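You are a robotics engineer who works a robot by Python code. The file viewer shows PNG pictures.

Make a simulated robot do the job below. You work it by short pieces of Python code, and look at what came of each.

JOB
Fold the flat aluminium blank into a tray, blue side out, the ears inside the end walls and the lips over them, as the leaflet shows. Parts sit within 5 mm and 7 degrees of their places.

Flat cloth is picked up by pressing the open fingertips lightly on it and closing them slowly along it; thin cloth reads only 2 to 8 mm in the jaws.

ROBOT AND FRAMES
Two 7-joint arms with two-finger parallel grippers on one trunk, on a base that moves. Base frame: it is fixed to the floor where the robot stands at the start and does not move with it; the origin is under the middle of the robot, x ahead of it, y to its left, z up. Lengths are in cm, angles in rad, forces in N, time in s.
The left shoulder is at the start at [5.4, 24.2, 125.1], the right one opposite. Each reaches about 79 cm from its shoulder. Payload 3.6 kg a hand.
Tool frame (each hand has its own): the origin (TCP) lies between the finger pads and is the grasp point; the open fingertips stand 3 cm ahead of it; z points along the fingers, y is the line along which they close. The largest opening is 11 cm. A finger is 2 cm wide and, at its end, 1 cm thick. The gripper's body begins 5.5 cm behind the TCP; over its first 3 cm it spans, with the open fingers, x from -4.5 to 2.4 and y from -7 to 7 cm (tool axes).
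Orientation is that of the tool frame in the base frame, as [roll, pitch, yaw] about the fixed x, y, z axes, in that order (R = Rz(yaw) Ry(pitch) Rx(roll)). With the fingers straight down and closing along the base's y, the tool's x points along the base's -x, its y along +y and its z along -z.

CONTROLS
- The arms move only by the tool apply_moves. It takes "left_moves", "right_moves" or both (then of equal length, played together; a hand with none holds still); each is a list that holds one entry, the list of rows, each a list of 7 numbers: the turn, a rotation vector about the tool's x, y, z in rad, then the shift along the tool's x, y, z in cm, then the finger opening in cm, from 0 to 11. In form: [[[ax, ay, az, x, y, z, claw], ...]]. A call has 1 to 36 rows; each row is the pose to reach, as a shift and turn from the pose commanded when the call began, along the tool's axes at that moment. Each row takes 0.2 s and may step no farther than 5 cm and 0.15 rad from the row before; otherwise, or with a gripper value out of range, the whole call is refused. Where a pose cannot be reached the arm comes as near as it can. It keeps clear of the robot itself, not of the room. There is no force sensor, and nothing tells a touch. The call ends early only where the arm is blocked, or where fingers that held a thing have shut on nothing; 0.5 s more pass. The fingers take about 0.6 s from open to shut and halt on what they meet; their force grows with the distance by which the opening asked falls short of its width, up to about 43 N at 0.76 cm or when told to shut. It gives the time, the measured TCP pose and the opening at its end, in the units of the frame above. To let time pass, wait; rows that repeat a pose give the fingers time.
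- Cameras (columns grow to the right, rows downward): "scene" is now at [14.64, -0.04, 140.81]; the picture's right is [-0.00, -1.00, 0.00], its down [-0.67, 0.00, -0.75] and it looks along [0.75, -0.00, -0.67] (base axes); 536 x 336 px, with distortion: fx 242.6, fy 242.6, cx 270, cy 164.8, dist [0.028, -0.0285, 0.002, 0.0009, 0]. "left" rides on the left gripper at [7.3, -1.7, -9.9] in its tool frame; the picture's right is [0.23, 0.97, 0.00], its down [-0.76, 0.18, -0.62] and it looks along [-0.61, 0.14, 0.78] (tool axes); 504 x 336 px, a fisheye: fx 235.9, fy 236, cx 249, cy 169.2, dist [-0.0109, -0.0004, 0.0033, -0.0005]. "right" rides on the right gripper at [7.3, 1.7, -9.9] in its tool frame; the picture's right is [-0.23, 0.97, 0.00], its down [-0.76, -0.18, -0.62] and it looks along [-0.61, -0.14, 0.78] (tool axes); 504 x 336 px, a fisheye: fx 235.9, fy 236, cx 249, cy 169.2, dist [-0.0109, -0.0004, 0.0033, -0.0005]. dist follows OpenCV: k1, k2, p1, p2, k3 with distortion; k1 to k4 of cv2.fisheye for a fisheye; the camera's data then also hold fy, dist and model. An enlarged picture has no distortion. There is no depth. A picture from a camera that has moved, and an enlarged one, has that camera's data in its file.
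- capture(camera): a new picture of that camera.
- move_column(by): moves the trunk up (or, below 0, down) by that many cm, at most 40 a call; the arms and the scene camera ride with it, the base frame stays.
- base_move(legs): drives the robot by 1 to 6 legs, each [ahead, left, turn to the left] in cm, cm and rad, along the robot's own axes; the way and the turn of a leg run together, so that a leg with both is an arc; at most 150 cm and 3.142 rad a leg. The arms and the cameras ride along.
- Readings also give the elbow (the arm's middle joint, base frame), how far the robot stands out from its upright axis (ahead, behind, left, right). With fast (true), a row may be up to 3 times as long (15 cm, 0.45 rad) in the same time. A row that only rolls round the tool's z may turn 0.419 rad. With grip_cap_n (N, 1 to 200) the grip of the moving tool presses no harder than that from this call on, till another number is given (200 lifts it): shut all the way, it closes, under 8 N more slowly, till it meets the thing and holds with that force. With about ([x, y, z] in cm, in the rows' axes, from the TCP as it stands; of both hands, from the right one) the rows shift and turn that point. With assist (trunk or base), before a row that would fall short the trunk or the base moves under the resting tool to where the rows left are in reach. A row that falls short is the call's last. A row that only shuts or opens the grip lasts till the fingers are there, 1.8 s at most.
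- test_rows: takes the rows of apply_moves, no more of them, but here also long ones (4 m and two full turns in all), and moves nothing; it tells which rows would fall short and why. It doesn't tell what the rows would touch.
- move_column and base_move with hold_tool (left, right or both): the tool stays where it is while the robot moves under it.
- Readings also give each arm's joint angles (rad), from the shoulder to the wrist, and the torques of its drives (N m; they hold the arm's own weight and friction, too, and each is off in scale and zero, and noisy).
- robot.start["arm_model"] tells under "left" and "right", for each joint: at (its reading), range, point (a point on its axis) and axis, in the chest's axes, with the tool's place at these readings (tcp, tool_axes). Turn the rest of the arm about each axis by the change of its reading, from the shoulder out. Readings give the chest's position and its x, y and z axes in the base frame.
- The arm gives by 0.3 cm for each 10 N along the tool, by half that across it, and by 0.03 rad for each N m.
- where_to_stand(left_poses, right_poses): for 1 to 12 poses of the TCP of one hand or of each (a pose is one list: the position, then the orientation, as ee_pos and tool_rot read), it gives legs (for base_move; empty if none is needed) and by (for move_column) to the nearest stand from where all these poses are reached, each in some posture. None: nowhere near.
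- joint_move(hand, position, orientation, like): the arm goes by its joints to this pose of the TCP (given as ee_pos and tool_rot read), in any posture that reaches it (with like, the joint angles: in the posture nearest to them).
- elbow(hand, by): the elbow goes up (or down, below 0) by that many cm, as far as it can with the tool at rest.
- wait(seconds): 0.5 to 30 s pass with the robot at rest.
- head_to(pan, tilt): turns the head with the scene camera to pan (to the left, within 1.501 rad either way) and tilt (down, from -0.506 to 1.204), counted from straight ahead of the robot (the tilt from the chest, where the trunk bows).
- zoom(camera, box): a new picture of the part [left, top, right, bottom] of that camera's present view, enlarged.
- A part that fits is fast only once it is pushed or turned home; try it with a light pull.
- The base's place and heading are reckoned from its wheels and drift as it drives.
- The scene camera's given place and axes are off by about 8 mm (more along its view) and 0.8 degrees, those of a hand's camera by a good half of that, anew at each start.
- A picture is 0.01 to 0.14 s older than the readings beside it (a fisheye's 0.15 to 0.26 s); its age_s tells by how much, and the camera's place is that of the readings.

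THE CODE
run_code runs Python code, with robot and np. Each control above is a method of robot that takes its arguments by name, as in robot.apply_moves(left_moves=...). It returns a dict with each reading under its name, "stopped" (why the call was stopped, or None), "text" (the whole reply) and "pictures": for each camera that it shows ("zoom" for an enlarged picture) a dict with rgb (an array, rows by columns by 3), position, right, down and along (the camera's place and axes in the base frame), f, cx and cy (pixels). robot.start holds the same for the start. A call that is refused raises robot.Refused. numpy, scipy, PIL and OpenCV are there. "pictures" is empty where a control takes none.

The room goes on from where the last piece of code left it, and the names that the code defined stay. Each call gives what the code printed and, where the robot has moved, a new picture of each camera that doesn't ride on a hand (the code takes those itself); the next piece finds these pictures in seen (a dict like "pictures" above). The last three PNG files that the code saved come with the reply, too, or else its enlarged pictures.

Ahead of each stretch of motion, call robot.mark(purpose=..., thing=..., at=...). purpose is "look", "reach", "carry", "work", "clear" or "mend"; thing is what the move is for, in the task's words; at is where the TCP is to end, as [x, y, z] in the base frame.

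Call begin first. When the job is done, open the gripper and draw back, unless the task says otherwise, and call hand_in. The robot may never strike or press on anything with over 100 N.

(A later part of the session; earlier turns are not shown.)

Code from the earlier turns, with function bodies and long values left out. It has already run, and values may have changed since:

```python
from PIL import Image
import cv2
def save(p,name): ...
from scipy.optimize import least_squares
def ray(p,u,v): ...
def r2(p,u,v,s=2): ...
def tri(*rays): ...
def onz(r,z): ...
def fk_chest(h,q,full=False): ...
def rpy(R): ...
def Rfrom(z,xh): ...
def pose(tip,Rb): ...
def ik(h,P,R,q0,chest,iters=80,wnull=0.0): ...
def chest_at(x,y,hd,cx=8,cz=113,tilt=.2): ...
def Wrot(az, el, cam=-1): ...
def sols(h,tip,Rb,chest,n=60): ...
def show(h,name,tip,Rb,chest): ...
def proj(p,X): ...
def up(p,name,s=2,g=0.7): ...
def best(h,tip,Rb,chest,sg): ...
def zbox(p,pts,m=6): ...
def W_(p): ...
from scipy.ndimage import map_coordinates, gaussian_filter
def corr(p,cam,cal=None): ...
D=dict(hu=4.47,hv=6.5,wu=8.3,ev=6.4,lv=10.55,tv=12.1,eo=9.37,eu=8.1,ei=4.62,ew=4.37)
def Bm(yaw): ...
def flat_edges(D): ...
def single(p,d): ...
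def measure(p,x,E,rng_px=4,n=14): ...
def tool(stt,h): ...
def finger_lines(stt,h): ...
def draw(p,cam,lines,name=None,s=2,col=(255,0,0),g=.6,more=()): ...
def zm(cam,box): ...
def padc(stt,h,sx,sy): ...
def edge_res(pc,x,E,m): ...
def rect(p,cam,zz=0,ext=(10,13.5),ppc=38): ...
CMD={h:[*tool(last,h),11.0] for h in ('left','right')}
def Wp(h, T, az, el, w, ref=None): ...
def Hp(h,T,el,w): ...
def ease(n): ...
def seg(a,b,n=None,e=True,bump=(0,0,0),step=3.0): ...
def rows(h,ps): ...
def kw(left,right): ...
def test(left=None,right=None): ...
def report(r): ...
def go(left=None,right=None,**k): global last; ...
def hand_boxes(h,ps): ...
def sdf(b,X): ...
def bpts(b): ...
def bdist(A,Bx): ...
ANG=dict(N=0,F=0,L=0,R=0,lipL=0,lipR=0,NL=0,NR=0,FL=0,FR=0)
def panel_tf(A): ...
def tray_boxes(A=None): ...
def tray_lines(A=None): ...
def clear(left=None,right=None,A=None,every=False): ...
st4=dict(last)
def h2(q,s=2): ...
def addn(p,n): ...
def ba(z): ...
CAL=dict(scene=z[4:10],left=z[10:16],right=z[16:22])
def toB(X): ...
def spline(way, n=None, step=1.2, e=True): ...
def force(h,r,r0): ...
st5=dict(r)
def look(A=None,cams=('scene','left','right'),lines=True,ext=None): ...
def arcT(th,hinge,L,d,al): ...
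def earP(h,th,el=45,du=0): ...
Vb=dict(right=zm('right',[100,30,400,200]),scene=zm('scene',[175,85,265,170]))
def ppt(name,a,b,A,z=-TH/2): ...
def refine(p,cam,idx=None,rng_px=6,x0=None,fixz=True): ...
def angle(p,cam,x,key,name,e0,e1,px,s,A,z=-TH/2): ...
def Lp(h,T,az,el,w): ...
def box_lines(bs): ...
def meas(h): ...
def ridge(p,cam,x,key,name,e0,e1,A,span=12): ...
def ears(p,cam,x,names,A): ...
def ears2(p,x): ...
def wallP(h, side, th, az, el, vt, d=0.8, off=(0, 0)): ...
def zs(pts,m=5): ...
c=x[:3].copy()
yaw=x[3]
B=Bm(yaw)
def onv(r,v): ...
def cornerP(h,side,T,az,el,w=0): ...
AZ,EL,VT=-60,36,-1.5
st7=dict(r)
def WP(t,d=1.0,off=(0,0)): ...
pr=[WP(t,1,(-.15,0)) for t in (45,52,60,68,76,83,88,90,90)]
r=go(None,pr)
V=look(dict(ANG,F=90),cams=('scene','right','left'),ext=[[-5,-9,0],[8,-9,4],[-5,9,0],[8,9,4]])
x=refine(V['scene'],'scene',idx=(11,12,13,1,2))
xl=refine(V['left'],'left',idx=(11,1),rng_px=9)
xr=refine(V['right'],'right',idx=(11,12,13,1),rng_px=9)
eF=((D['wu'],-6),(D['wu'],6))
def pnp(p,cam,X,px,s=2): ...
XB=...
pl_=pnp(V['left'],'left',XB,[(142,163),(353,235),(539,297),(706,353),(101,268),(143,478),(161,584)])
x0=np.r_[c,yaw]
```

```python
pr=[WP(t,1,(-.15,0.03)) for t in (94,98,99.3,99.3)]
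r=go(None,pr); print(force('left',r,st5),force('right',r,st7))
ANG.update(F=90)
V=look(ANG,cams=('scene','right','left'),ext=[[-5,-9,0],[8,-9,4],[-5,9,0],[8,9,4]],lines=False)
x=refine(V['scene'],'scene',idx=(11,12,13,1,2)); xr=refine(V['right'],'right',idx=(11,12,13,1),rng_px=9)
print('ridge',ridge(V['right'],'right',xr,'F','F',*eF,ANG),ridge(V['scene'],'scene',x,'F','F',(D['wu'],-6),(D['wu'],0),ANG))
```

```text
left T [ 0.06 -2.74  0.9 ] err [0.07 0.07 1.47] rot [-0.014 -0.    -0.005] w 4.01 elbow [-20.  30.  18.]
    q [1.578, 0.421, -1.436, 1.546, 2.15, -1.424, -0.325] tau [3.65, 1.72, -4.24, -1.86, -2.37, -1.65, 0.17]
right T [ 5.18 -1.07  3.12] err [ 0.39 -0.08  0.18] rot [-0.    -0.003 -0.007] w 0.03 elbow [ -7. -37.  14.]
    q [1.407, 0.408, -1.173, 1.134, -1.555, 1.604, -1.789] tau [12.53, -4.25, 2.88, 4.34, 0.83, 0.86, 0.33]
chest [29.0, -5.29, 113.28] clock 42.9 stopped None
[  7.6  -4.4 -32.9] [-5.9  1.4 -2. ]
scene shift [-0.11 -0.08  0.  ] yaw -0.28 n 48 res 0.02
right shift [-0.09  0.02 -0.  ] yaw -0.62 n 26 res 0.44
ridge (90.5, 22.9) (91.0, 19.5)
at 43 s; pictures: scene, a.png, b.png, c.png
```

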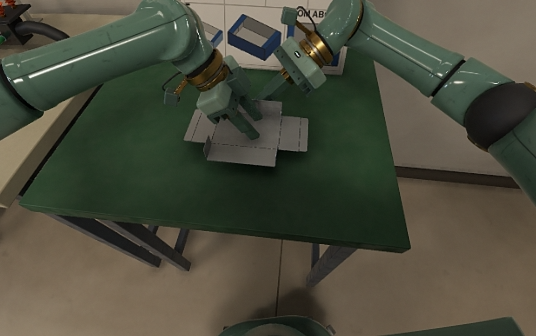

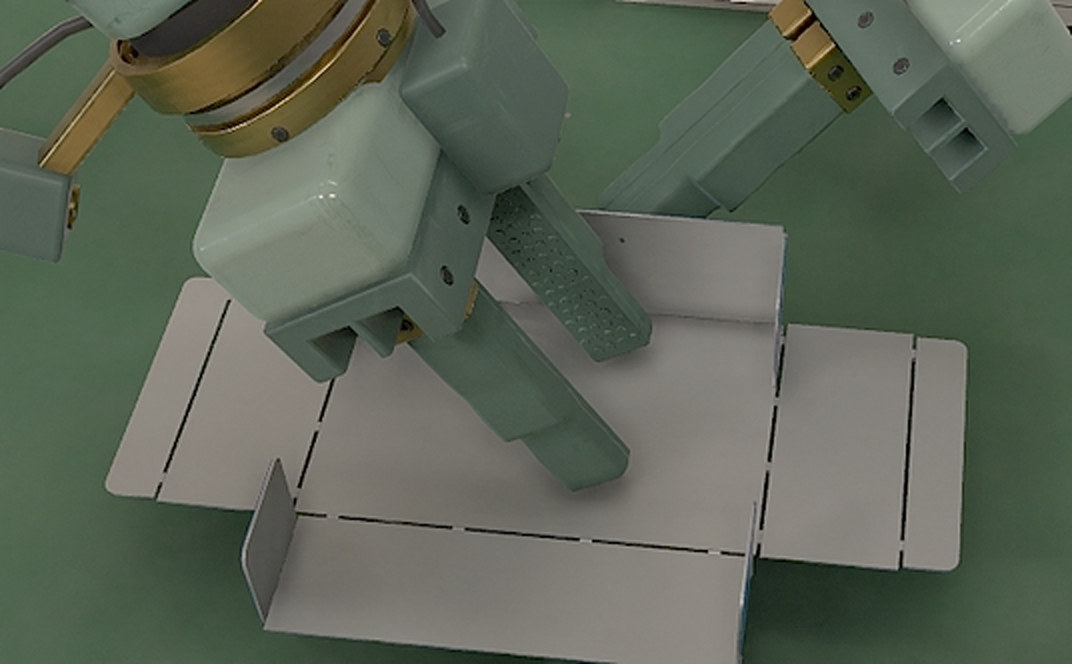

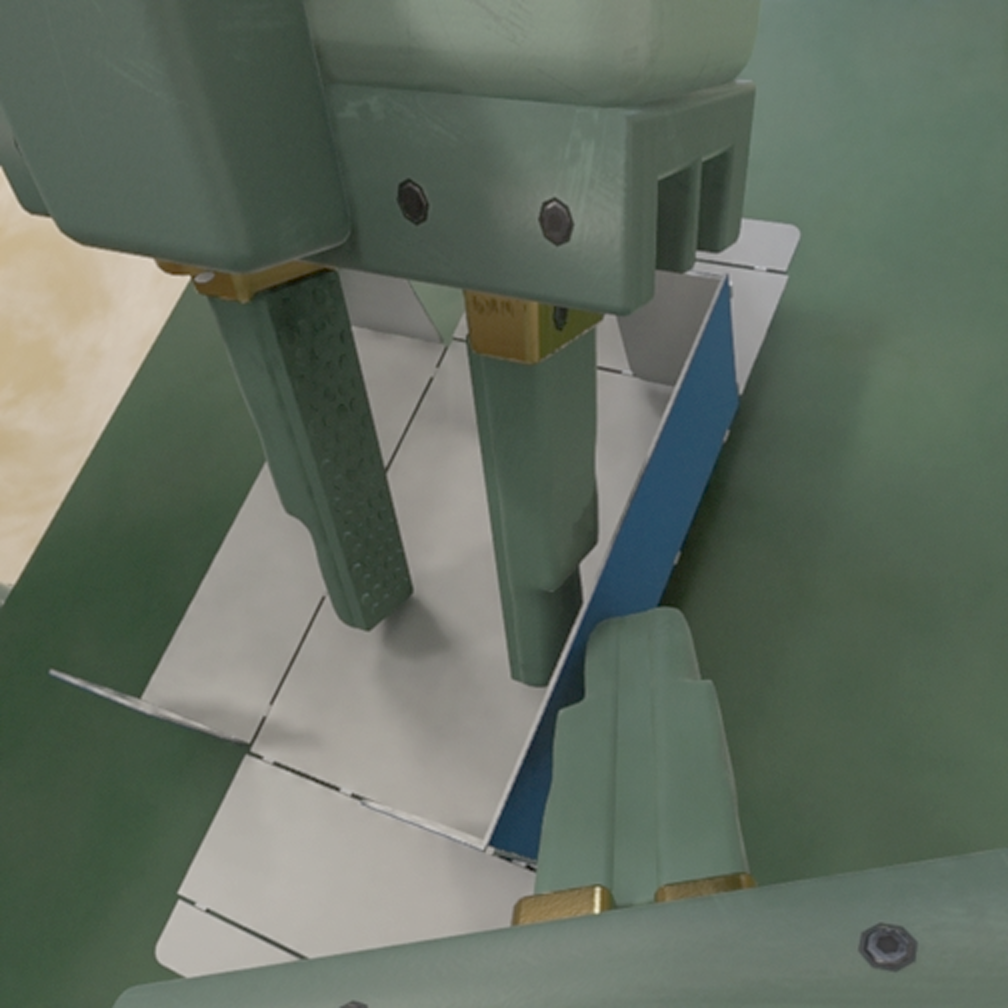

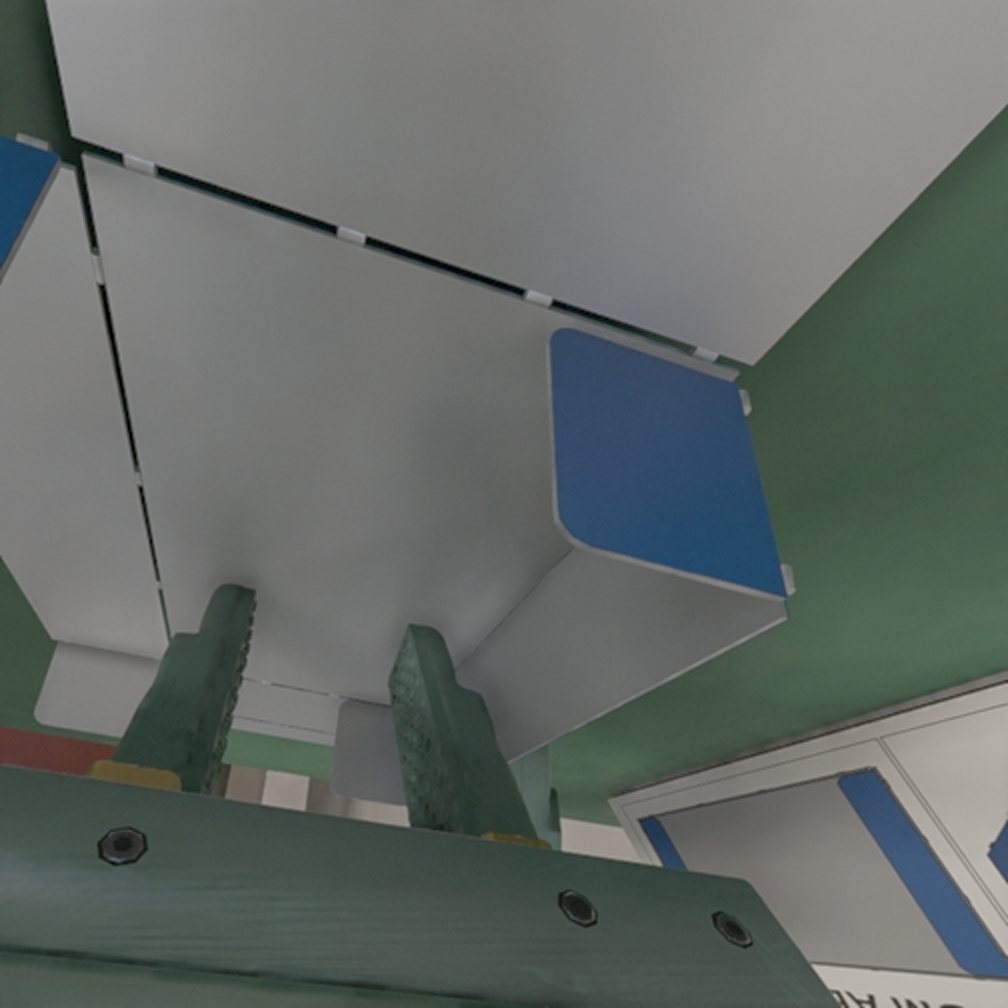

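```python
pl_=pnp(V['left'],'left',XB,[(139,163),(351,234),(538,297),(705,353),(98,268),(138,478),(158,584)])
print(angle(pl_,'id',x0,'F','F',*eF,[(780,618),(560,736)],2,ANG),ridge(pl_,'id',x0,'F','F',(D['wu'],1),(D['wu'],6),ANG))
draw(pl_,'id',tray_lines(dict(ANG,F=90)),'a.png')
def rect2(p,cam,x,u0,u1,v0,v1,ppc=100,zz=0):
    us=np.arange(u0,u1,1/ppc); vs=np.arange(v1,v0,-1/ppc); U,Vv=np.meshgrid(us,vs)
    q=proj(corr(p,cam),x[:3]+np.c_[U.ravel(),Vv.ravel(),np.full(U.size,zz)]@Bm(x[3]).T).astype(np.float32)
    return cv2.remap(p['rgb'],q[:,0].reshape(U.shape),q[:,1].reshape(U.shape),cv2.INTER_CUBIC)
xq=refine(Vb['right'],'right',idx=(0,1,2,11,3,14),fixz=False)
im=rect2(Vb['right'],'right',xq,-6,6,4,13); Image.fromarray(im).save('b.png')
for vv in (11.3,10,8.5):
    row=gaussian_filter(im[int((13-vv)*100)-15:int((13-vv)*100)+15,:,0].astype(float).mean(0),1.5); g=np.gradient(row)
    print(vv,(100+g[100:200].argmax())/100-6,(1000+g[1000:1100].argmin())/100-6)
row=gaussian_filter(im[815:845,:,0].astype(float).mean(0),1.5); print('slits',(100+row[100:200].argmin())/100-6,(1000+row[1000:1100].argmin())/100-6)
```

```text
pnp [ 0.07  -0.037 -0.091  0.001  0.005 -0.001] 0.49
91.1 (91.0, 12.8)
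right shift [ 0.01  0.04 -0.09] yaw -0.31 n 58 res 0.06
11.3 -4.39 4.380000000000001
10 -4.5 4.5
8.5 -4.5 4.5
slits -4.48 4.49
at 43 s; pictures: a.png, b.png
```

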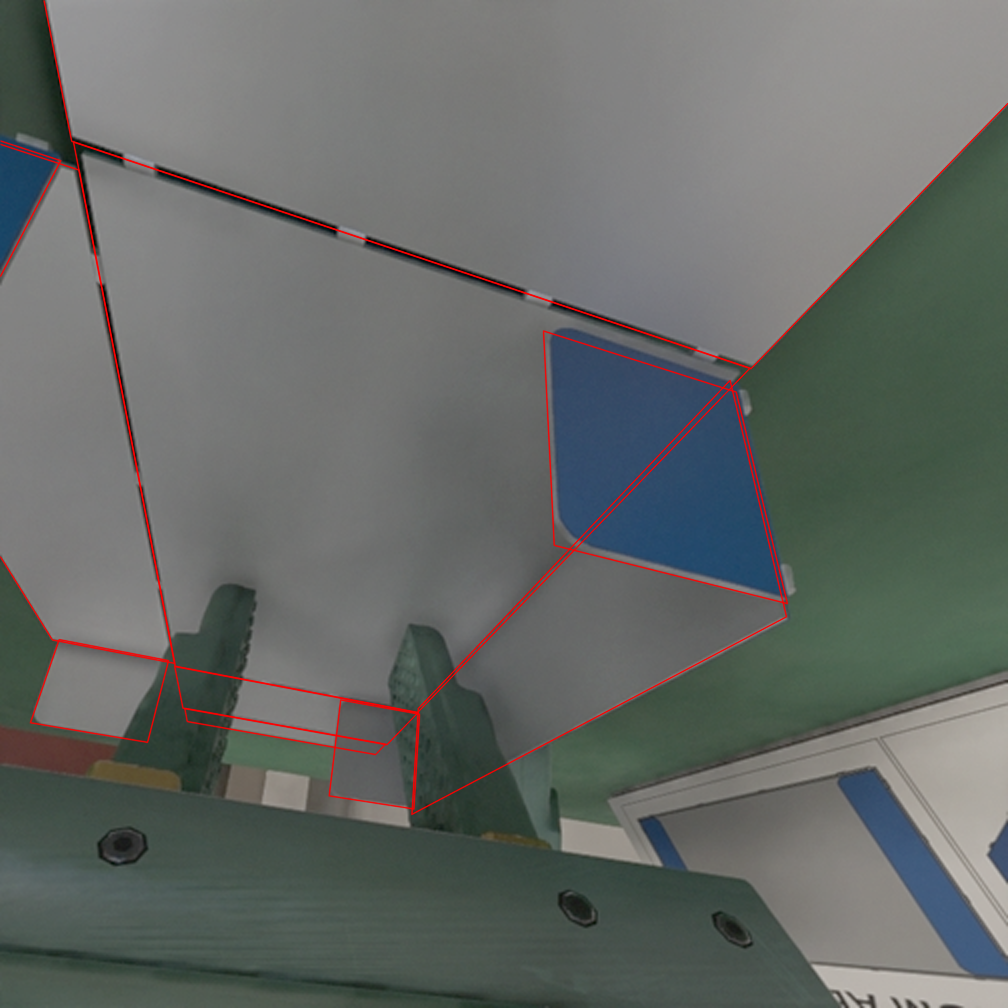

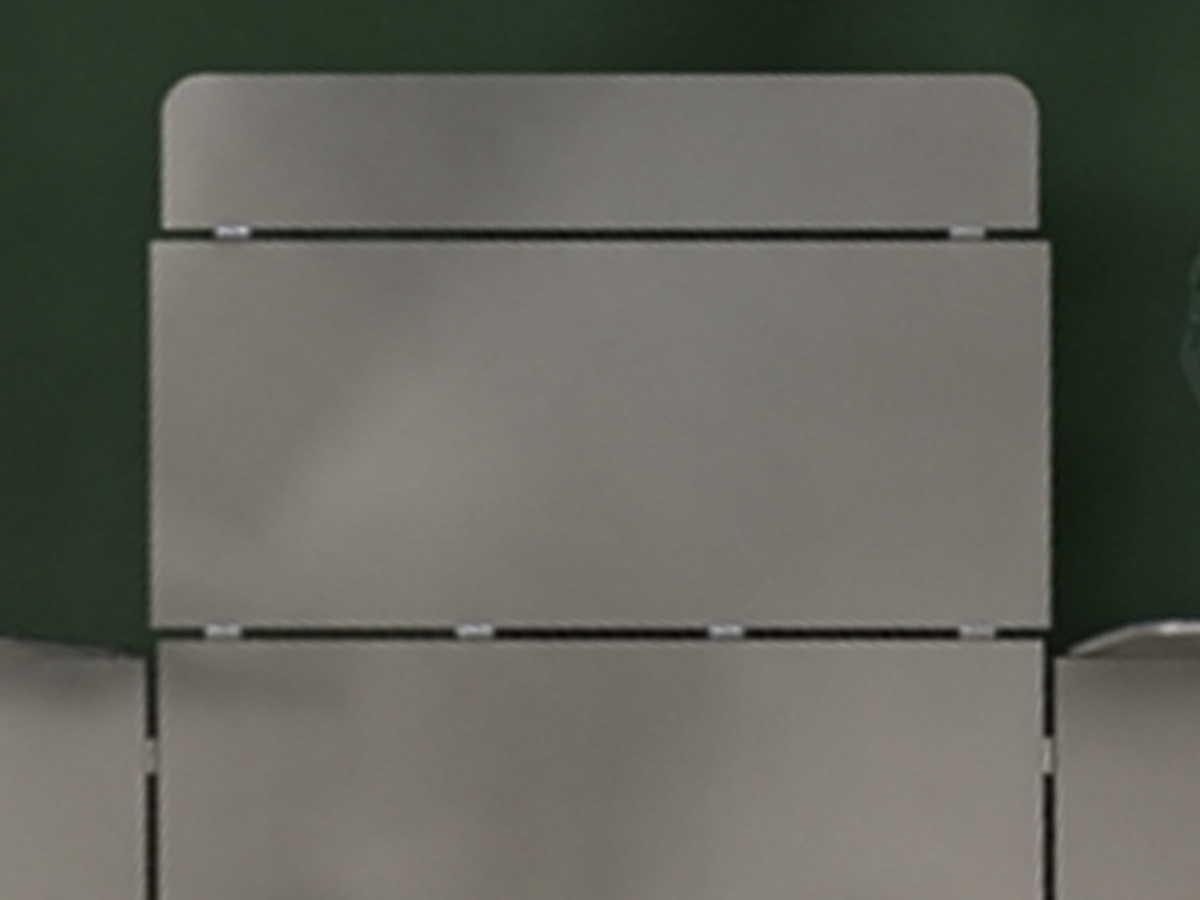

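```python
ANG.update(F=91); c=x[:3].copy()+B@np.array([0.04,0.02,0]); yaw=x[3]; B=Bm(yaw)
AZn,ELn,VTn=135,43,1.0
def WN(t,d=1.0,off=(0,0)): return wallP('left',-1,t,AZn,ELn,VTn,d=d,off=off)
Nst=WN(0,.75,(0.35,-0.1))
Rhold=Hp('right',[0,1,-1.6],62,3.7)
pr=seg(CMD['right'],cornerP('right',1,[5.3,-1.6,3.2],AZ,EL),2,e=False)
pr+=spline([pr[-1],cornerP('right',1,[5.3,-1.8,6.0],AZ-3,EL+4),Lp('right',[3.4,-1.6,5.2],-76,51,1),Lp('right',[0.5,-0.4,4.0],-87,59,3.2),Lp('right',[0,0.8,1.5],-90,62,3.7),Hp('right',[0,1,0.3],62,3.7),Rhold],18)
pl=[list(CMD['left'])]*2+spline([CMD['left'],Hp('left',[0,-1,0.5],60,4),Lp('left',[-2.5,-0.3,2.3],100,57,2),Lp('left',[-8,1,2.2],123,48,0),cornerP('left',-1,[-9.1,1.2,1.2],133,44),cornerP('left',-1,[-8.9,1.1,-0.2],AZn,ELn),Nst],18)
test(pl,pr); res=clear(pl,pr,every=True)
fold=[WN(t) for t in range(0,101,10)]; test(pl+fold,pr)
Ract=Hp('right',[0,1,0],62,4)
for t,q in zip(range(0,101,10),fold):
    tb=tray_boxes(dict(ANG,N=t)); hb=hand_boxes('left',q)
    print(t,bdist(hb,[b for b in tb if b[0]!='N']),bdist([b for b in hb if b[0]!='tip'],[b for b in tb if b[0]=='N']),bdist(hb,hand_boxes('right',Ract)),bdist(hand_boxes('right',Ract),[b for b in tb if b[0]!='base']))
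```

```text
TEST: every row is in reach
0 ((1.33, 'fing', 'tip'), (-0.32, 'tip', 'base'), (0.15, 'tip', 'F'), (1.25, 'tip'))
1 ((1.96, 'fing', 'tip'), (-0.32, 'tip', 'base'), (0.82, 'tip', 'F'), (1.25, 'tip'))
2 ((2.03, 'fing', 'tip'), (-0.31, 'tip', 'base'), (0.83, 'tip', 'F'), (1.88, 'tip'))
3 ((2.11, 'fing', 'tip'), (-0.16, 'tip', 'base'), (1.06, 'tip', 'F'), (2.6, 'tip'))
4 ((2.18, 'fing', 'tip'), (0.47, 'tip', 'base'), (1.33, 'tip', 'F'), (3.33, 'tip'))
5 ((2.67, 'fing', 'tip'), (1.21, 'tip', 'base'), (1.51, 'tip', 'F'), (4.06, 'tip'))
6 ((3.61, 'fing', 'tip'), (1.93, 'tip', 'base'), (1.31, 'tip', 'F'), (4.78, 'tip'))
7 ((4.2, 'fing', 'tip'), (2.3, 'tip', 'N'), (1.0, 'tip', 'F'), (5.15, 'tip'))
8 ((4.28, 'fing', 'tip'), (2.29, 'tip', 'N'), (1.18, 'tip', 'F'), (5.14, 'tip'))
9 ((4.46, 'fing', 'tip'), (2.27, 'tip', 'N'), (1.25, 'tip', 'F'), (5.12, 'tip'))
10 ((4.47, 'fing', 'tip'), (2.25, 'tip', 'N'), (1.11, 'tip', 'F'), (5.1, 'tip'))
11 ((4.11, 'tip', 'tip'), (2.22, 'tip', 'N'), (1.09, 'tip', 'F'), (5.08, 'tip'))
12 ((4.04, 'tip', 'tip'), (2.2, 'tip', 'N'), (1.26, 'tip', 'F'), (5.06, 'tip'))
13 ((4.56, 'tip', 'tip'), (1.99, 'tip', 'N'), (1.39, 'tip', 'F'), (4.84, 'tip'))
14 ((5.24, 'body', 'body'), (1.4, 'tip', 'N'), (1.21, 'fing', 'F'), (4.14, 'tip'))
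15 ((5.77, 'body', 'body'), (1.34, 'tip', 'N'), (1.0, 'fing', 'F'), (3.26, 'tip'))
16 ((6.01, 'body', 'body'), (1.09, 'tip', 'N'), (0.37, 'tip', 'base'), (2.45, 'tip'))
17 ((6.03, 'body', 'body'), (0.55, 'tip', 'N'), (-0.29, 'tip', 'base'), (1.6, 'tip'))
18 ((5.84, 'body', 'body'), (0.42, 'tip', 'N'), (-0.39, 'tip', 'base'), (0.98, 'tip'))
19 ((5.45, 'tip', 'fing'), (0.33, 'tip', 'N'), (-0.39, 'tip', 'base'), (0.57, 'tip'))
hand-hand (1.33, 'fing', 'tip') row 0
left-tray (-0.32, 'tip', 'base') row 0
right-tray (-0.39, 'tip', 'base') row 18
table (0.57, 'tip') row 19
TEST: every row is in reach
0 (2.83, 'body', 'NL') (0.95, 'fing', 'N') (4.96, 'tip', 'tip') (0.85, 'fing', 'F')
10 (3.06, 'fing', 'NL') (0.97, 'fing', 'N') (4.83, 'tip', 'tip') (0.85, 'fing', 'F')
20 (3.06, 'fing', 'NL') (0.99, 'fing', 'N') (4.66, 'tip', 'tip') (0.85, 'fing', 'F')
30 (3.06, 'fing', 'NL') (1.01, 'fing', 'N') (4.28, 'tip', 'fing') (0.85, 'fing', 'F')
40 (3.0, 'tip', 'base') (1.02, 'fing', 'N') (3.72, 'tip', 'fing') (0.85, 'fing', 'F')
50 (2.87, 'tip', 'base') (1.02, 'fing', 'N') (3.12, 'tip', 'fing') (0.85, 'fing', 'F')
60 (2.68, 'tip', 'base') (1.07, 'fing', 'N') (2.6, 'tip', 'fing') (0.85, 'fing', 'F')
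70 (2.41, 'tip', 'base') (1.16, 'fing', 'N') (2.1, 'tip', 'fing') (0.85, 'fing', 'F')
80 (2.1, 'tip', 'base') (1.27, 'fing', 'N') (1.58, 'tip', 'fing') (0.85, 'fing', 'F')
90 (1.8, 'tip', 'base') (1.41, 'fing', 'N') (1.06, 'tip', 'fing') (0.85, 'fing', 'F')
100 (1.53, 'tip', 'base') (1.57, 'fing', 'N') (0.57, 'tip', 'fing') (0.23, 'fing', 'N')
at 43 s; pictures: scene
```

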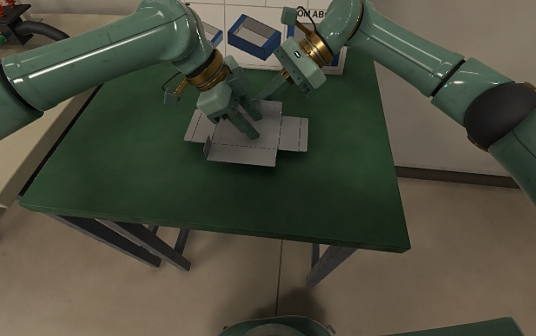

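```python
robot.mark(purpose='reach',thing='near side wall',at=list(Nst[0]))
r=go(pl,pr); st8=dict(r); print(force('right',r,st4))
V=look(ANG,cams=('scene','right','left'),ext=[[-10,-11,0],[6,-11,4],[-10,12,-3],[6,12,4]])
x=refine(V['scene'],'scene',idx=(11,12,13,1,2)); xr=refine(V['right'],'right',idx=(11,1,2),rng_px=9)
print('ridge',ridge(V['right'],'right',xr,'F','F',(D['wu'],2),(D['wu'],6),ANG),ridge(V['scene'],'scene',x,'F','F',(D['wu'],4),(D['wu'],6),ANG))
```

```text
left T [-9.07  0.18 -0.63] err [ 0.   -0.11  0.18] rot [-0.002 -0.003  0.001] w 0.03 elbow [-31.  39.  13.]
    q [1.292, 0.848, -1.478, 2.393, 0.972, -1.08, 0.969] tau [10.99, 2.3, 5.7, 2.55, -0.25, 0.43, 0.11]
right T [0.2  2.87 0.91] err [0.19 0.07 1.53] rot [ 0.018 -0.006 -0.001] w 3.51 elbow [ -6. -37.  17.]
    q [1.513, 0.414, -1.367, 1.698, -2.143, 1.408, -0.524] tau [0.88, -0.78, -4.49, -0.3, 0.02, 1.62, 0.19]
chest [28.97, -5.32, 113.28] clock 47.9 stopped None
[ -1.5   0.6 -25.8]
scene shift [-0.04  0.   -0.  ] yaw 0.03 n 43 res 0.02
right shift [-0.1   0.11 -0.  ] yaw -0.08 n 29 res 0.08
ridge (91.5, 27.9) (91.75, 20.5)
at 48 s; pictures: scene, a.png, b.png, c.png
```

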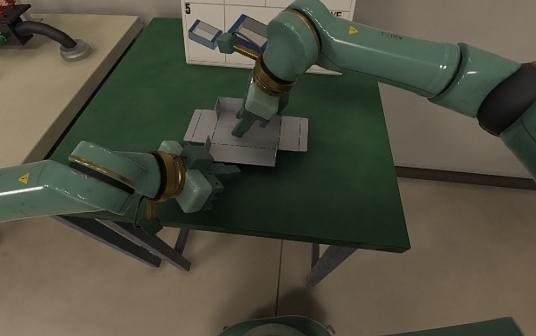

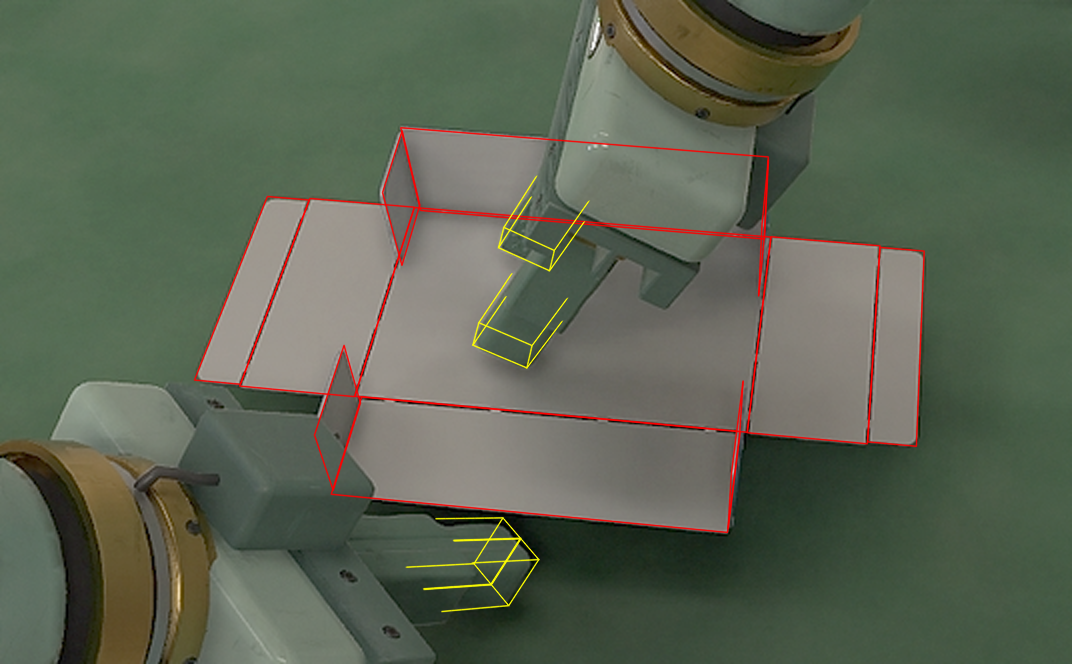

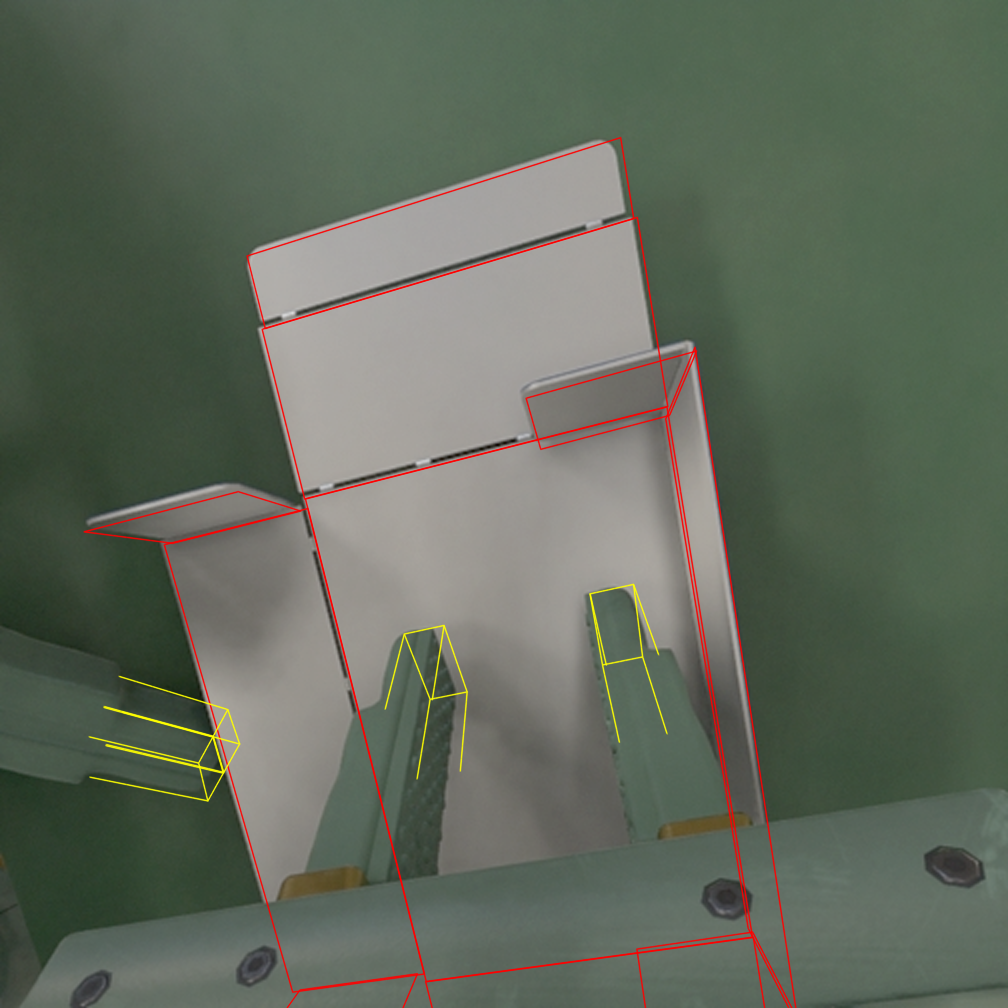

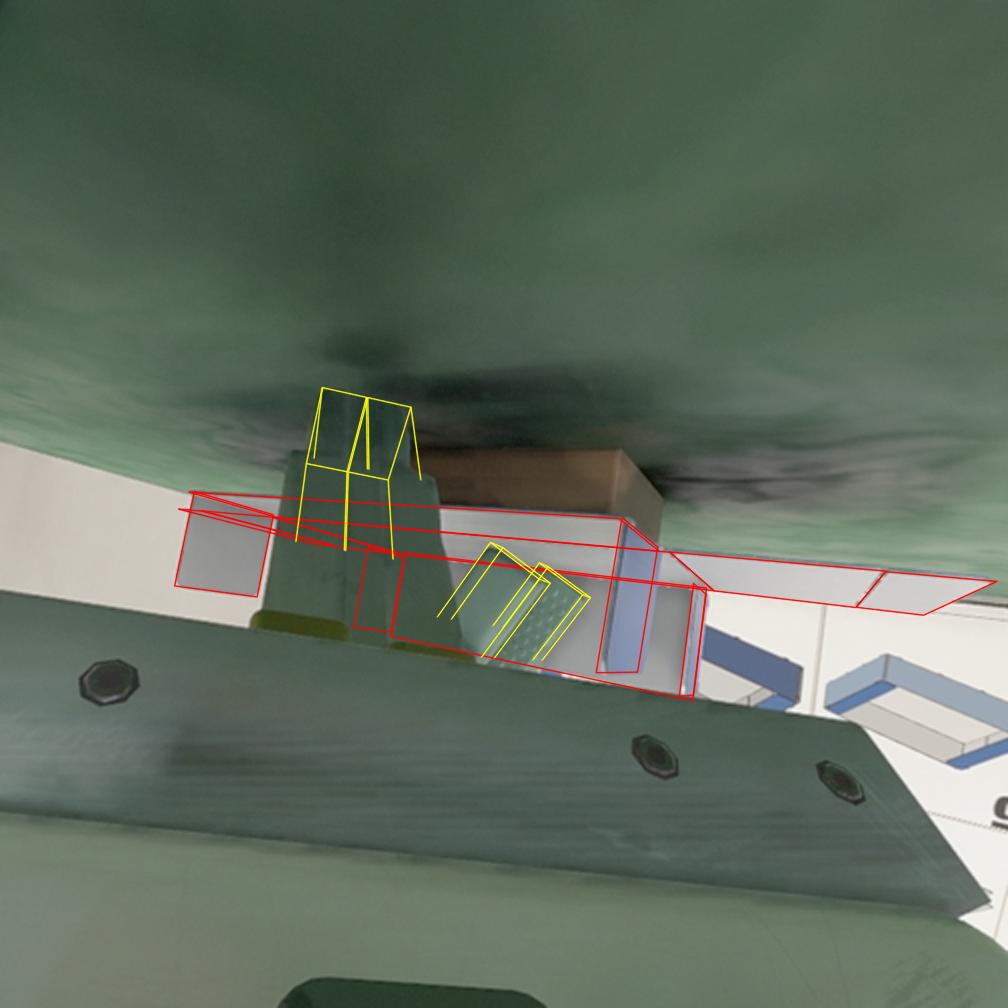

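```python
ANG.update(F=91.4); c=x[:3].copy(); yaw=x[3]; B=Bm(yaw)
pl=[WN(0,.75,(0.05,-.1)),WN(0,.75,(-.2,0)),WN(4,.8,(-.35,0)),WN(10,.9,(-.35,0)),WN(18,1,(-.3,0)),WN(27,1,(-.25,0)),WN(36,1,(-.2,0))]+[WN(t,1,(-.15,-.05)) for t in (45,54,63,72,80,86,90,91,91)]
test(pl)
robot.mark(purpose='work',thing='near side wall',at=list(WN(97)[0]))
r=go(pl); print(force('right',r,st4),force('left',r,st8))
ANG.update(N=85)
V=look(dict(ANG,N=90),cams=('scene','right'),ext=[[-8,-11,0],[6,-11,4],[-8,12,0],[6,12,4]])
def sidewalls():
    x=refine(V['scene'],'scene',idx=(12,13,1,2)); xr=refine(V['right'],'right',idx=(1,2),rng_px=9)
```

```text
TEST: every row is in reach
left T [-5.43  0.25  3.21] err [-0.38 -0.03  0.3 ] rot [-0.006 -0.002 -0.006] w 0.03 elbow [-28.  39.  16.]
    q [1.428, 0.801, -1.433, 2.299, 1.183, -1.079, 0.894] tau [11.29, 2.16, 6.06, -1.94, -1.21, -0.34, 0.22]
right T [0.26 2.88 0.92] err [0.2  0.08 1.54] rot [ 0.018 -0.008 -0.002] w 3.5 elbow [ -6. -37.  16.]
    q [1.511, 0.414, -1.367, 1.696, -2.145, 1.408, -0.524] tau [1.08, -2.22, -4.69, 1.04, 0.38, 1.81, 0.16]
chest [29.06, -5.41, 113.27] clock 51.2 stopped None
[ -3.8   0.8 -25.2] [11.4 -2.6 -6.2]
at 51 s; pictures: scene, a.png, b.png
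```

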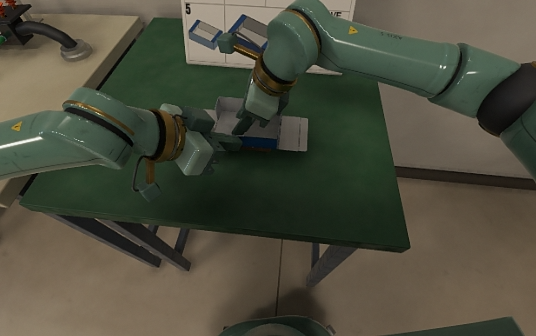

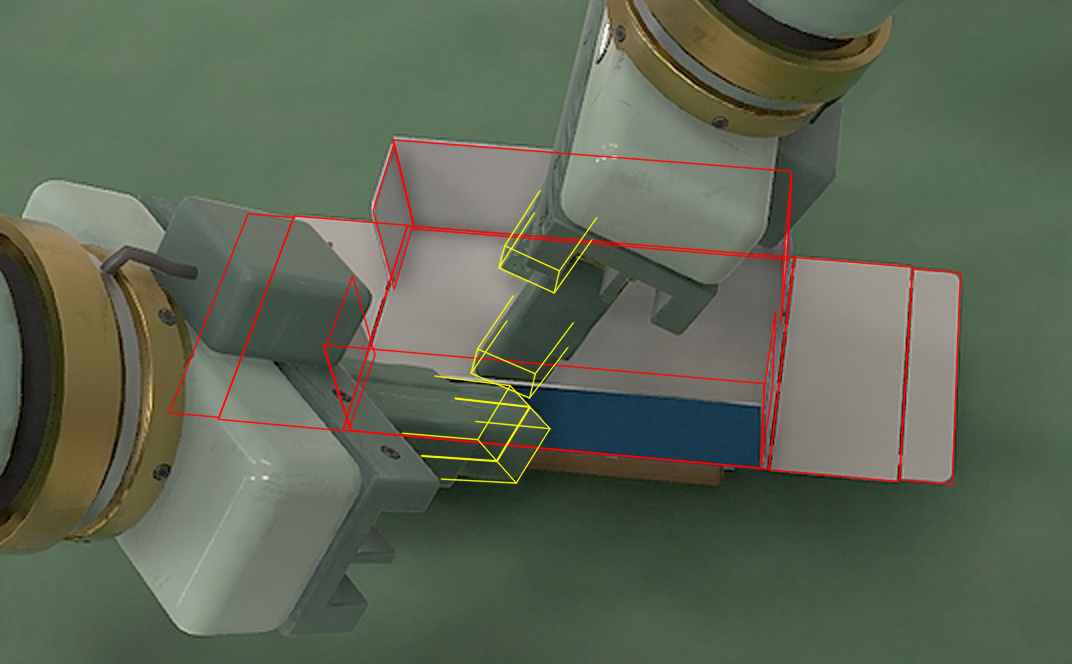

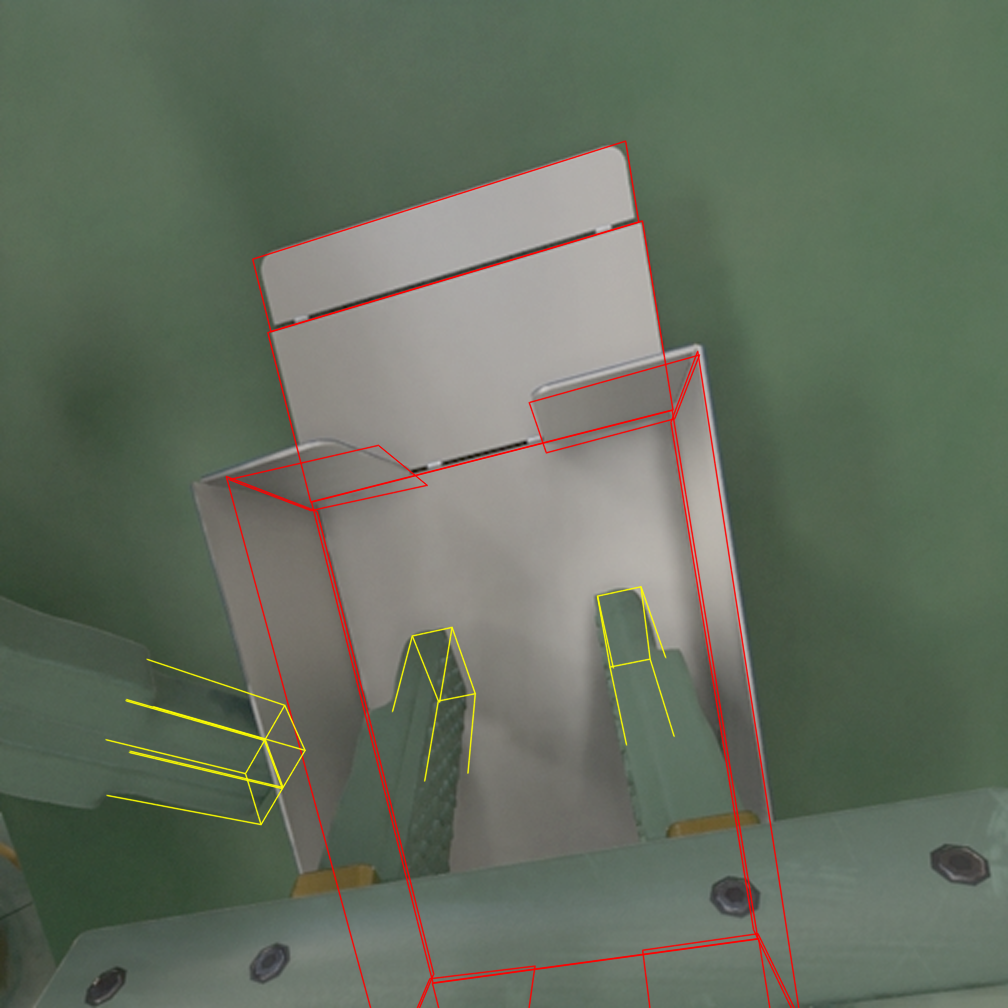

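```python
_fe=flat_edges
def flat_edges(D):
    E=_fe(D)
    for s in (1,-1):
        for t in (1,-1):
            E.append(('edge',[t*4.5,s*8.3,0],[t*4.5,s*10.3,0],[t,0,0])); E.append(('edge',[t*4.385,s*10.9,0],[t*4.385,s*11.7,0],[t,0,0]))
    return E
IL=(1,2,4,22,23,24,25); IR=(12,13,15,26,27)
def sidewalls():
    x=refine(V['scene'],'scene',idx=IR); xr=refine(V['right'],'right',idx=IL,rng_px=7,fixz=False)
    print('N',ridge(V['right'],'right',xr,'N','N',(-D['wu'],1),(-D['wu'],5),ANG),ridge(V['scene'],'scene',x,'N','N',(-D['wu'],-1),(-D['wu'],-6),ANG))
    print('F',ridge(V['right'],'right',xr,'F','F',(D['wu'],1),(D['wu'],5),ANG)); return x,xr
x,xr=sidewalls()
print(angle(V['right'],'right',xr,'N','N',(-D['wu'],1),(-D['wu'],5),[(196,486),(298,862)],2,ANG))
```

```text
scene shift [0.02 0.   0.  ] yaw -0.06 n 56 res 0.01
right shift [-0.01  0.16 -0.21] yaw -0.06 n 91 res 0.07
N (79.5, 7.5) (80.75, 13.9)
F (91.15, 31.4)
79.0
at 51 s; pictures: none, as the robot has not moved
```

```python
r=go([WN(t,1,(-.15,-.03)) for t in (95,99,100.3,100.3)]); print(force('right',r,st4),force('left',r,st8))
ANG.update(N=89)
V=look(dict(ANG,N=90),cams=('scene','right'),ext=[[-8,-11,0],[6,-11,4],[-8,12,0],[6,12,4]])
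x,xr=sidewalls()
```

```text
left T [-5.01  0.26  3.2 ] err [-0.45 -0.02  0.31] rot [-0.005 -0.004 -0.002] w 0.03 elbow [-29.  38.  16.]
    q [1.431, 0.794, -1.431, 2.281, 1.189, -1.073, 0.881] tau [11.56, 1.96, 5.72, -1.97, -0.87, -0.34, 0.2]
right T [0.28 2.89 0.92] err [0.21 0.08 1.54] rot [ 0.02  -0.011 -0.002] w 3.5 elbow [ -6. -37.  16.]
    q [1.511, 0.414, -1.367, 1.696, -2.145, 1.408, -0.524] tau [1.13, -2.02, -4.58, 0.64, 0.36, 1.76, 0.16]
chest [29.07, -5.41, 113.27] clock 52.1 stopped None
[ -3.5   0.8 -25.1] [10.  -2.2 -6.3]
scene shift [ 0.03  0.01 -0.  ] yaw -0.06 n 56 res 0.08
right shift [-0.    0.16 -0.21] yaw -0.06 n 91 res 0.05
N (87.5, 8.7) (89.25, 13.0)
F (91.15, 29.9)
at 52 s; pictures: scene, a.png, b.png
```

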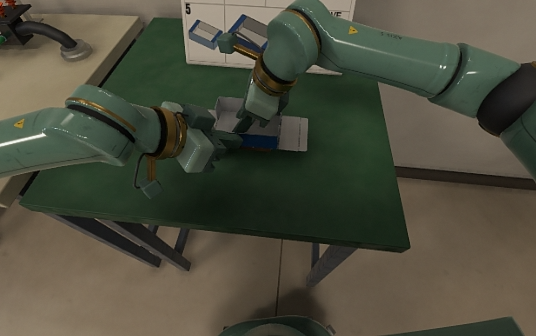

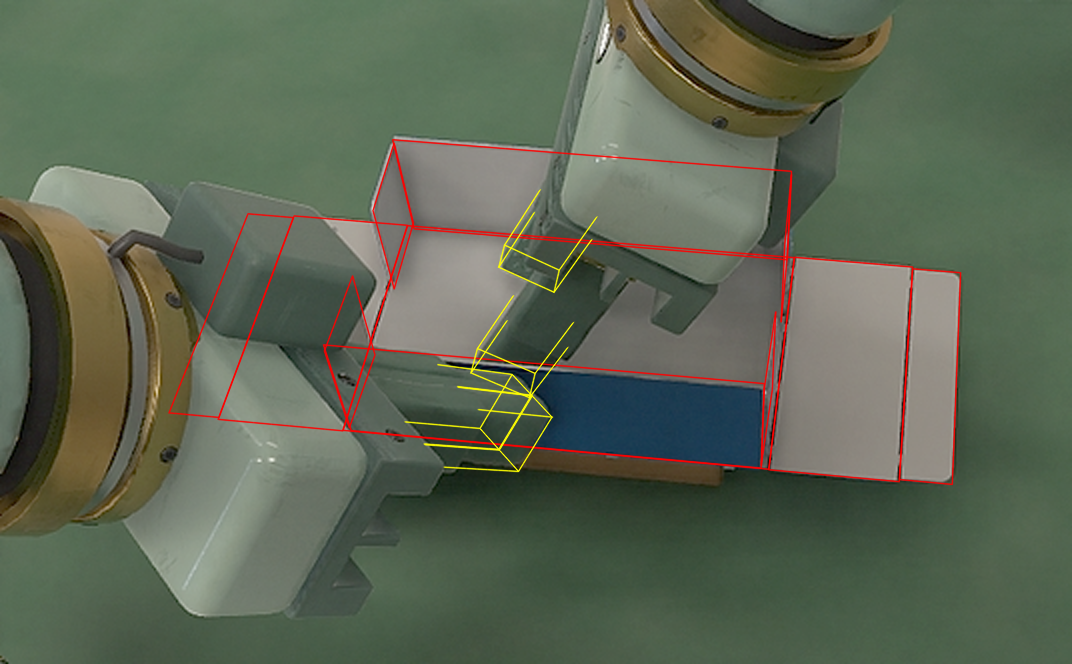

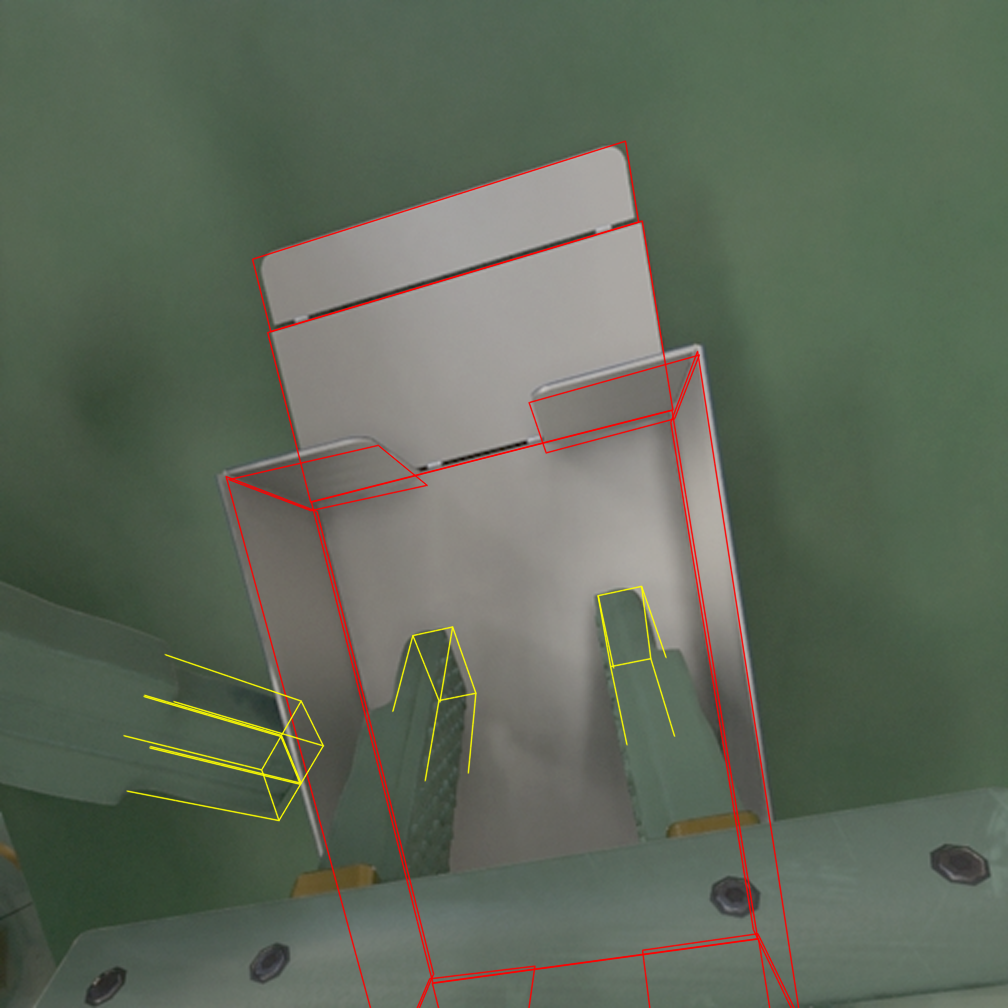

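```python
ANG.update(N=88.6); c=x[:3].copy(); yaw=x[3]; B=Bm(yaw)
def endP(h,th,d=0.95,off=(0,0),el=45,w=3.7):
    s=1 if h=='left' else -1; o,z=arcT(th,D['hv'],5.6,d,el); return Wp(h,[0,s*(o+off[0]),z+off[1]],90*s,el,w)
Est=endP('left',0,.75,(0.25,-0.15))
pl=seg(CMD['left'],cornerP('left',-1,[-5.4,1.3,3.0],AZn,ELn),2,e=False)
pl+=spline([pl[-1],cornerP('left',-1,[-5.9,6.5,3.0],120,44),Wp('left',[-3.5,11.3,2.8],101,45,2.5),Wp('left',[-0.3,13.2,1.3],91,45,3.7),Wp('left',[0,12.9,-0.3],90,45,3.7),Est],15)
test(pl); res=clear(pl,[meas('right')],every=True)
fold=[endP('left',t) for t in range(0,101,10)]; test(pl+fold); clear(fold,[meas('right')],[dict(ANG,L=t) for t in range(0,101,10)])
if min(q[1][0] for q in res[1:])>0.2:
    robot.mark(purpose='reach',thing='left end wall',at=list(Est[0]))
    r=go(pl); st9=dict(r)
    V=look(ANG,cams=('scene','right','left'),ext=[[-6,-11,0],[6,-11,4],[-6,14,-3],[6,14,4]]); x,xr=sidewalls()
```

```text
TEST: every row is in reach
0 ((1.62, 'tip', 'fing'), (0.03, 'tip', 'N'), (-0.05, 'tip', 'base'), (2.77, 'tip'))
1 ((2.38, 'tip', 'fing'), (0.78, 'tip', 'N'), (-0.05, 'tip', 'base'), (2.77, 'tip'))
2 ((2.62, 'tip', 'fing'), (0.96, 'tip', 'N'), (-0.05, 'tip', 'base'), (2.77, 'tip'))
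3 ((3.1, 'tip', 'fing'), (1.12, 'tip', 'N'), (-0.05, 'tip', 'base'), (2.77, 'tip'))
4 ((3.82, 'tip', 'fing'), (1.23, 'tip', 'N'), (-0.05, 'tip', 'base'), (2.77, 'tip'))
5 ((4.6, 'tip', 'tip'), (1.27, 'tip', 'N'), (-0.05, 'tip', 'base'), (2.77, 'tip'))
6 ((5.4, 'tip', 'tip'), (1.29, 'tip', 'N'), (-0.05, 'tip', 'base'), (2.77, 'tip'))
7 ((6.17, 'tip', 'tip'), (1.61, 'tip', 'NL'), (-0.05, 'tip', 'base'), (2.77, 'tip'))
8 ((6.97, 'tip', 'tip'), (1.57, 'tip', 'L'), (-0.05, 'tip', 'base'), (2.77, 'tip'))
9 ((7.81, 'tip', 'tip'), (1.47, 'tip', 'lipL'), (-0.05, 'tip', 'base'), (2.77, 'tip'))
10 ((8.58, 'tip', 'tip'), (1.49, 'tip', 'lipL'), (-0.05, 'tip', 'base'), (2.77, 'tip'))
11 ((9.27, 'tip', 'tip'), (1.52, 'tip', 'lipL'), (-0.05, 'tip', 'base'), (2.77, 'tip'))
12 ((9.93, 'tip', 'tip'), (1.75, 'tip', 'lipL'), (-0.05, 'tip', 'base'), (2.77, 'tip'))
13 ((10.28, 'tip', 'tip'), (1.6, 'tip', 'lipL'), (-0.05, 'tip', 'base'), (2.77, 'tip'))
14 ((10.2, 'tip', 'tip'), (0.87, 'tip', 'lipL'), (-0.05, 'tip', 'base'), (1.76, 'tip'))
15 ((9.95, 'tip', 'tip'), (0.6, 'tip', 'lipL'), (-0.05, 'tip', 'base'), (0.96, 'tip'))
16 ((9.25, 'tip', 'tip'), (0.28, 'tip', 'lipL'), (-0.05, 'tip', 'base'), (0.64, 'tip'))
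hand-hand (1.62, 'tip', 'fing') row 0
left-tray (0.03, 'tip', 'N') row 0
right-tray (-0.05, 'tip', 'base') row 0
table (0.64, 'tip') row 16
TEST: every row is in reach
hand-hand (4.39, 'tip', 'tip') row 10
left-tray (0.0, 'tip', 'lipL') row 0
right-tray (-0.05, 'tip', 'base') row 0
table (0.64, 'tip') row 0
left T [ 0.   11.94 -0.74] err [-0.02 -0.04  0.05] rot [-0.002 -0.005  0.006] w 3.8 elbow [-27.  38.  16.]
    q [1.44, 0.75, -1.356, 1.417, 2.503, -1.45, -0.873] tau [15.68, 1.59, 6.9, 1.12, 0.55, 0.43, 0.14]
right T [0.2  2.89 0.91] err [0.17 0.09 1.53] rot [ 0.02  -0.007 -0.   ] w 3.5 elbow [ -6. -37.  17.]
    q [1.511, 0.414, -1.367, 1.7, -2.145, 1.408, -0.522] tau [1.34, -1.21, -4.56, -0.03, -0.08, 1.57, 0.19]
chest [29.04, -5.5, 113.16] clock 56.6 stopped None
scene shift [-0.04  0.01 -0.  ] yaw 0.11 n 56 res 0.08
right shift [ 0.03  0.04 -0.1 ] yaw 0.04 n 91 res 0.08
N (88.85, 46.8) (89.35, 14.2)
F (91.15, 29.4)
at 57 s; pictures: scene, a.png, b.png, c.png
```

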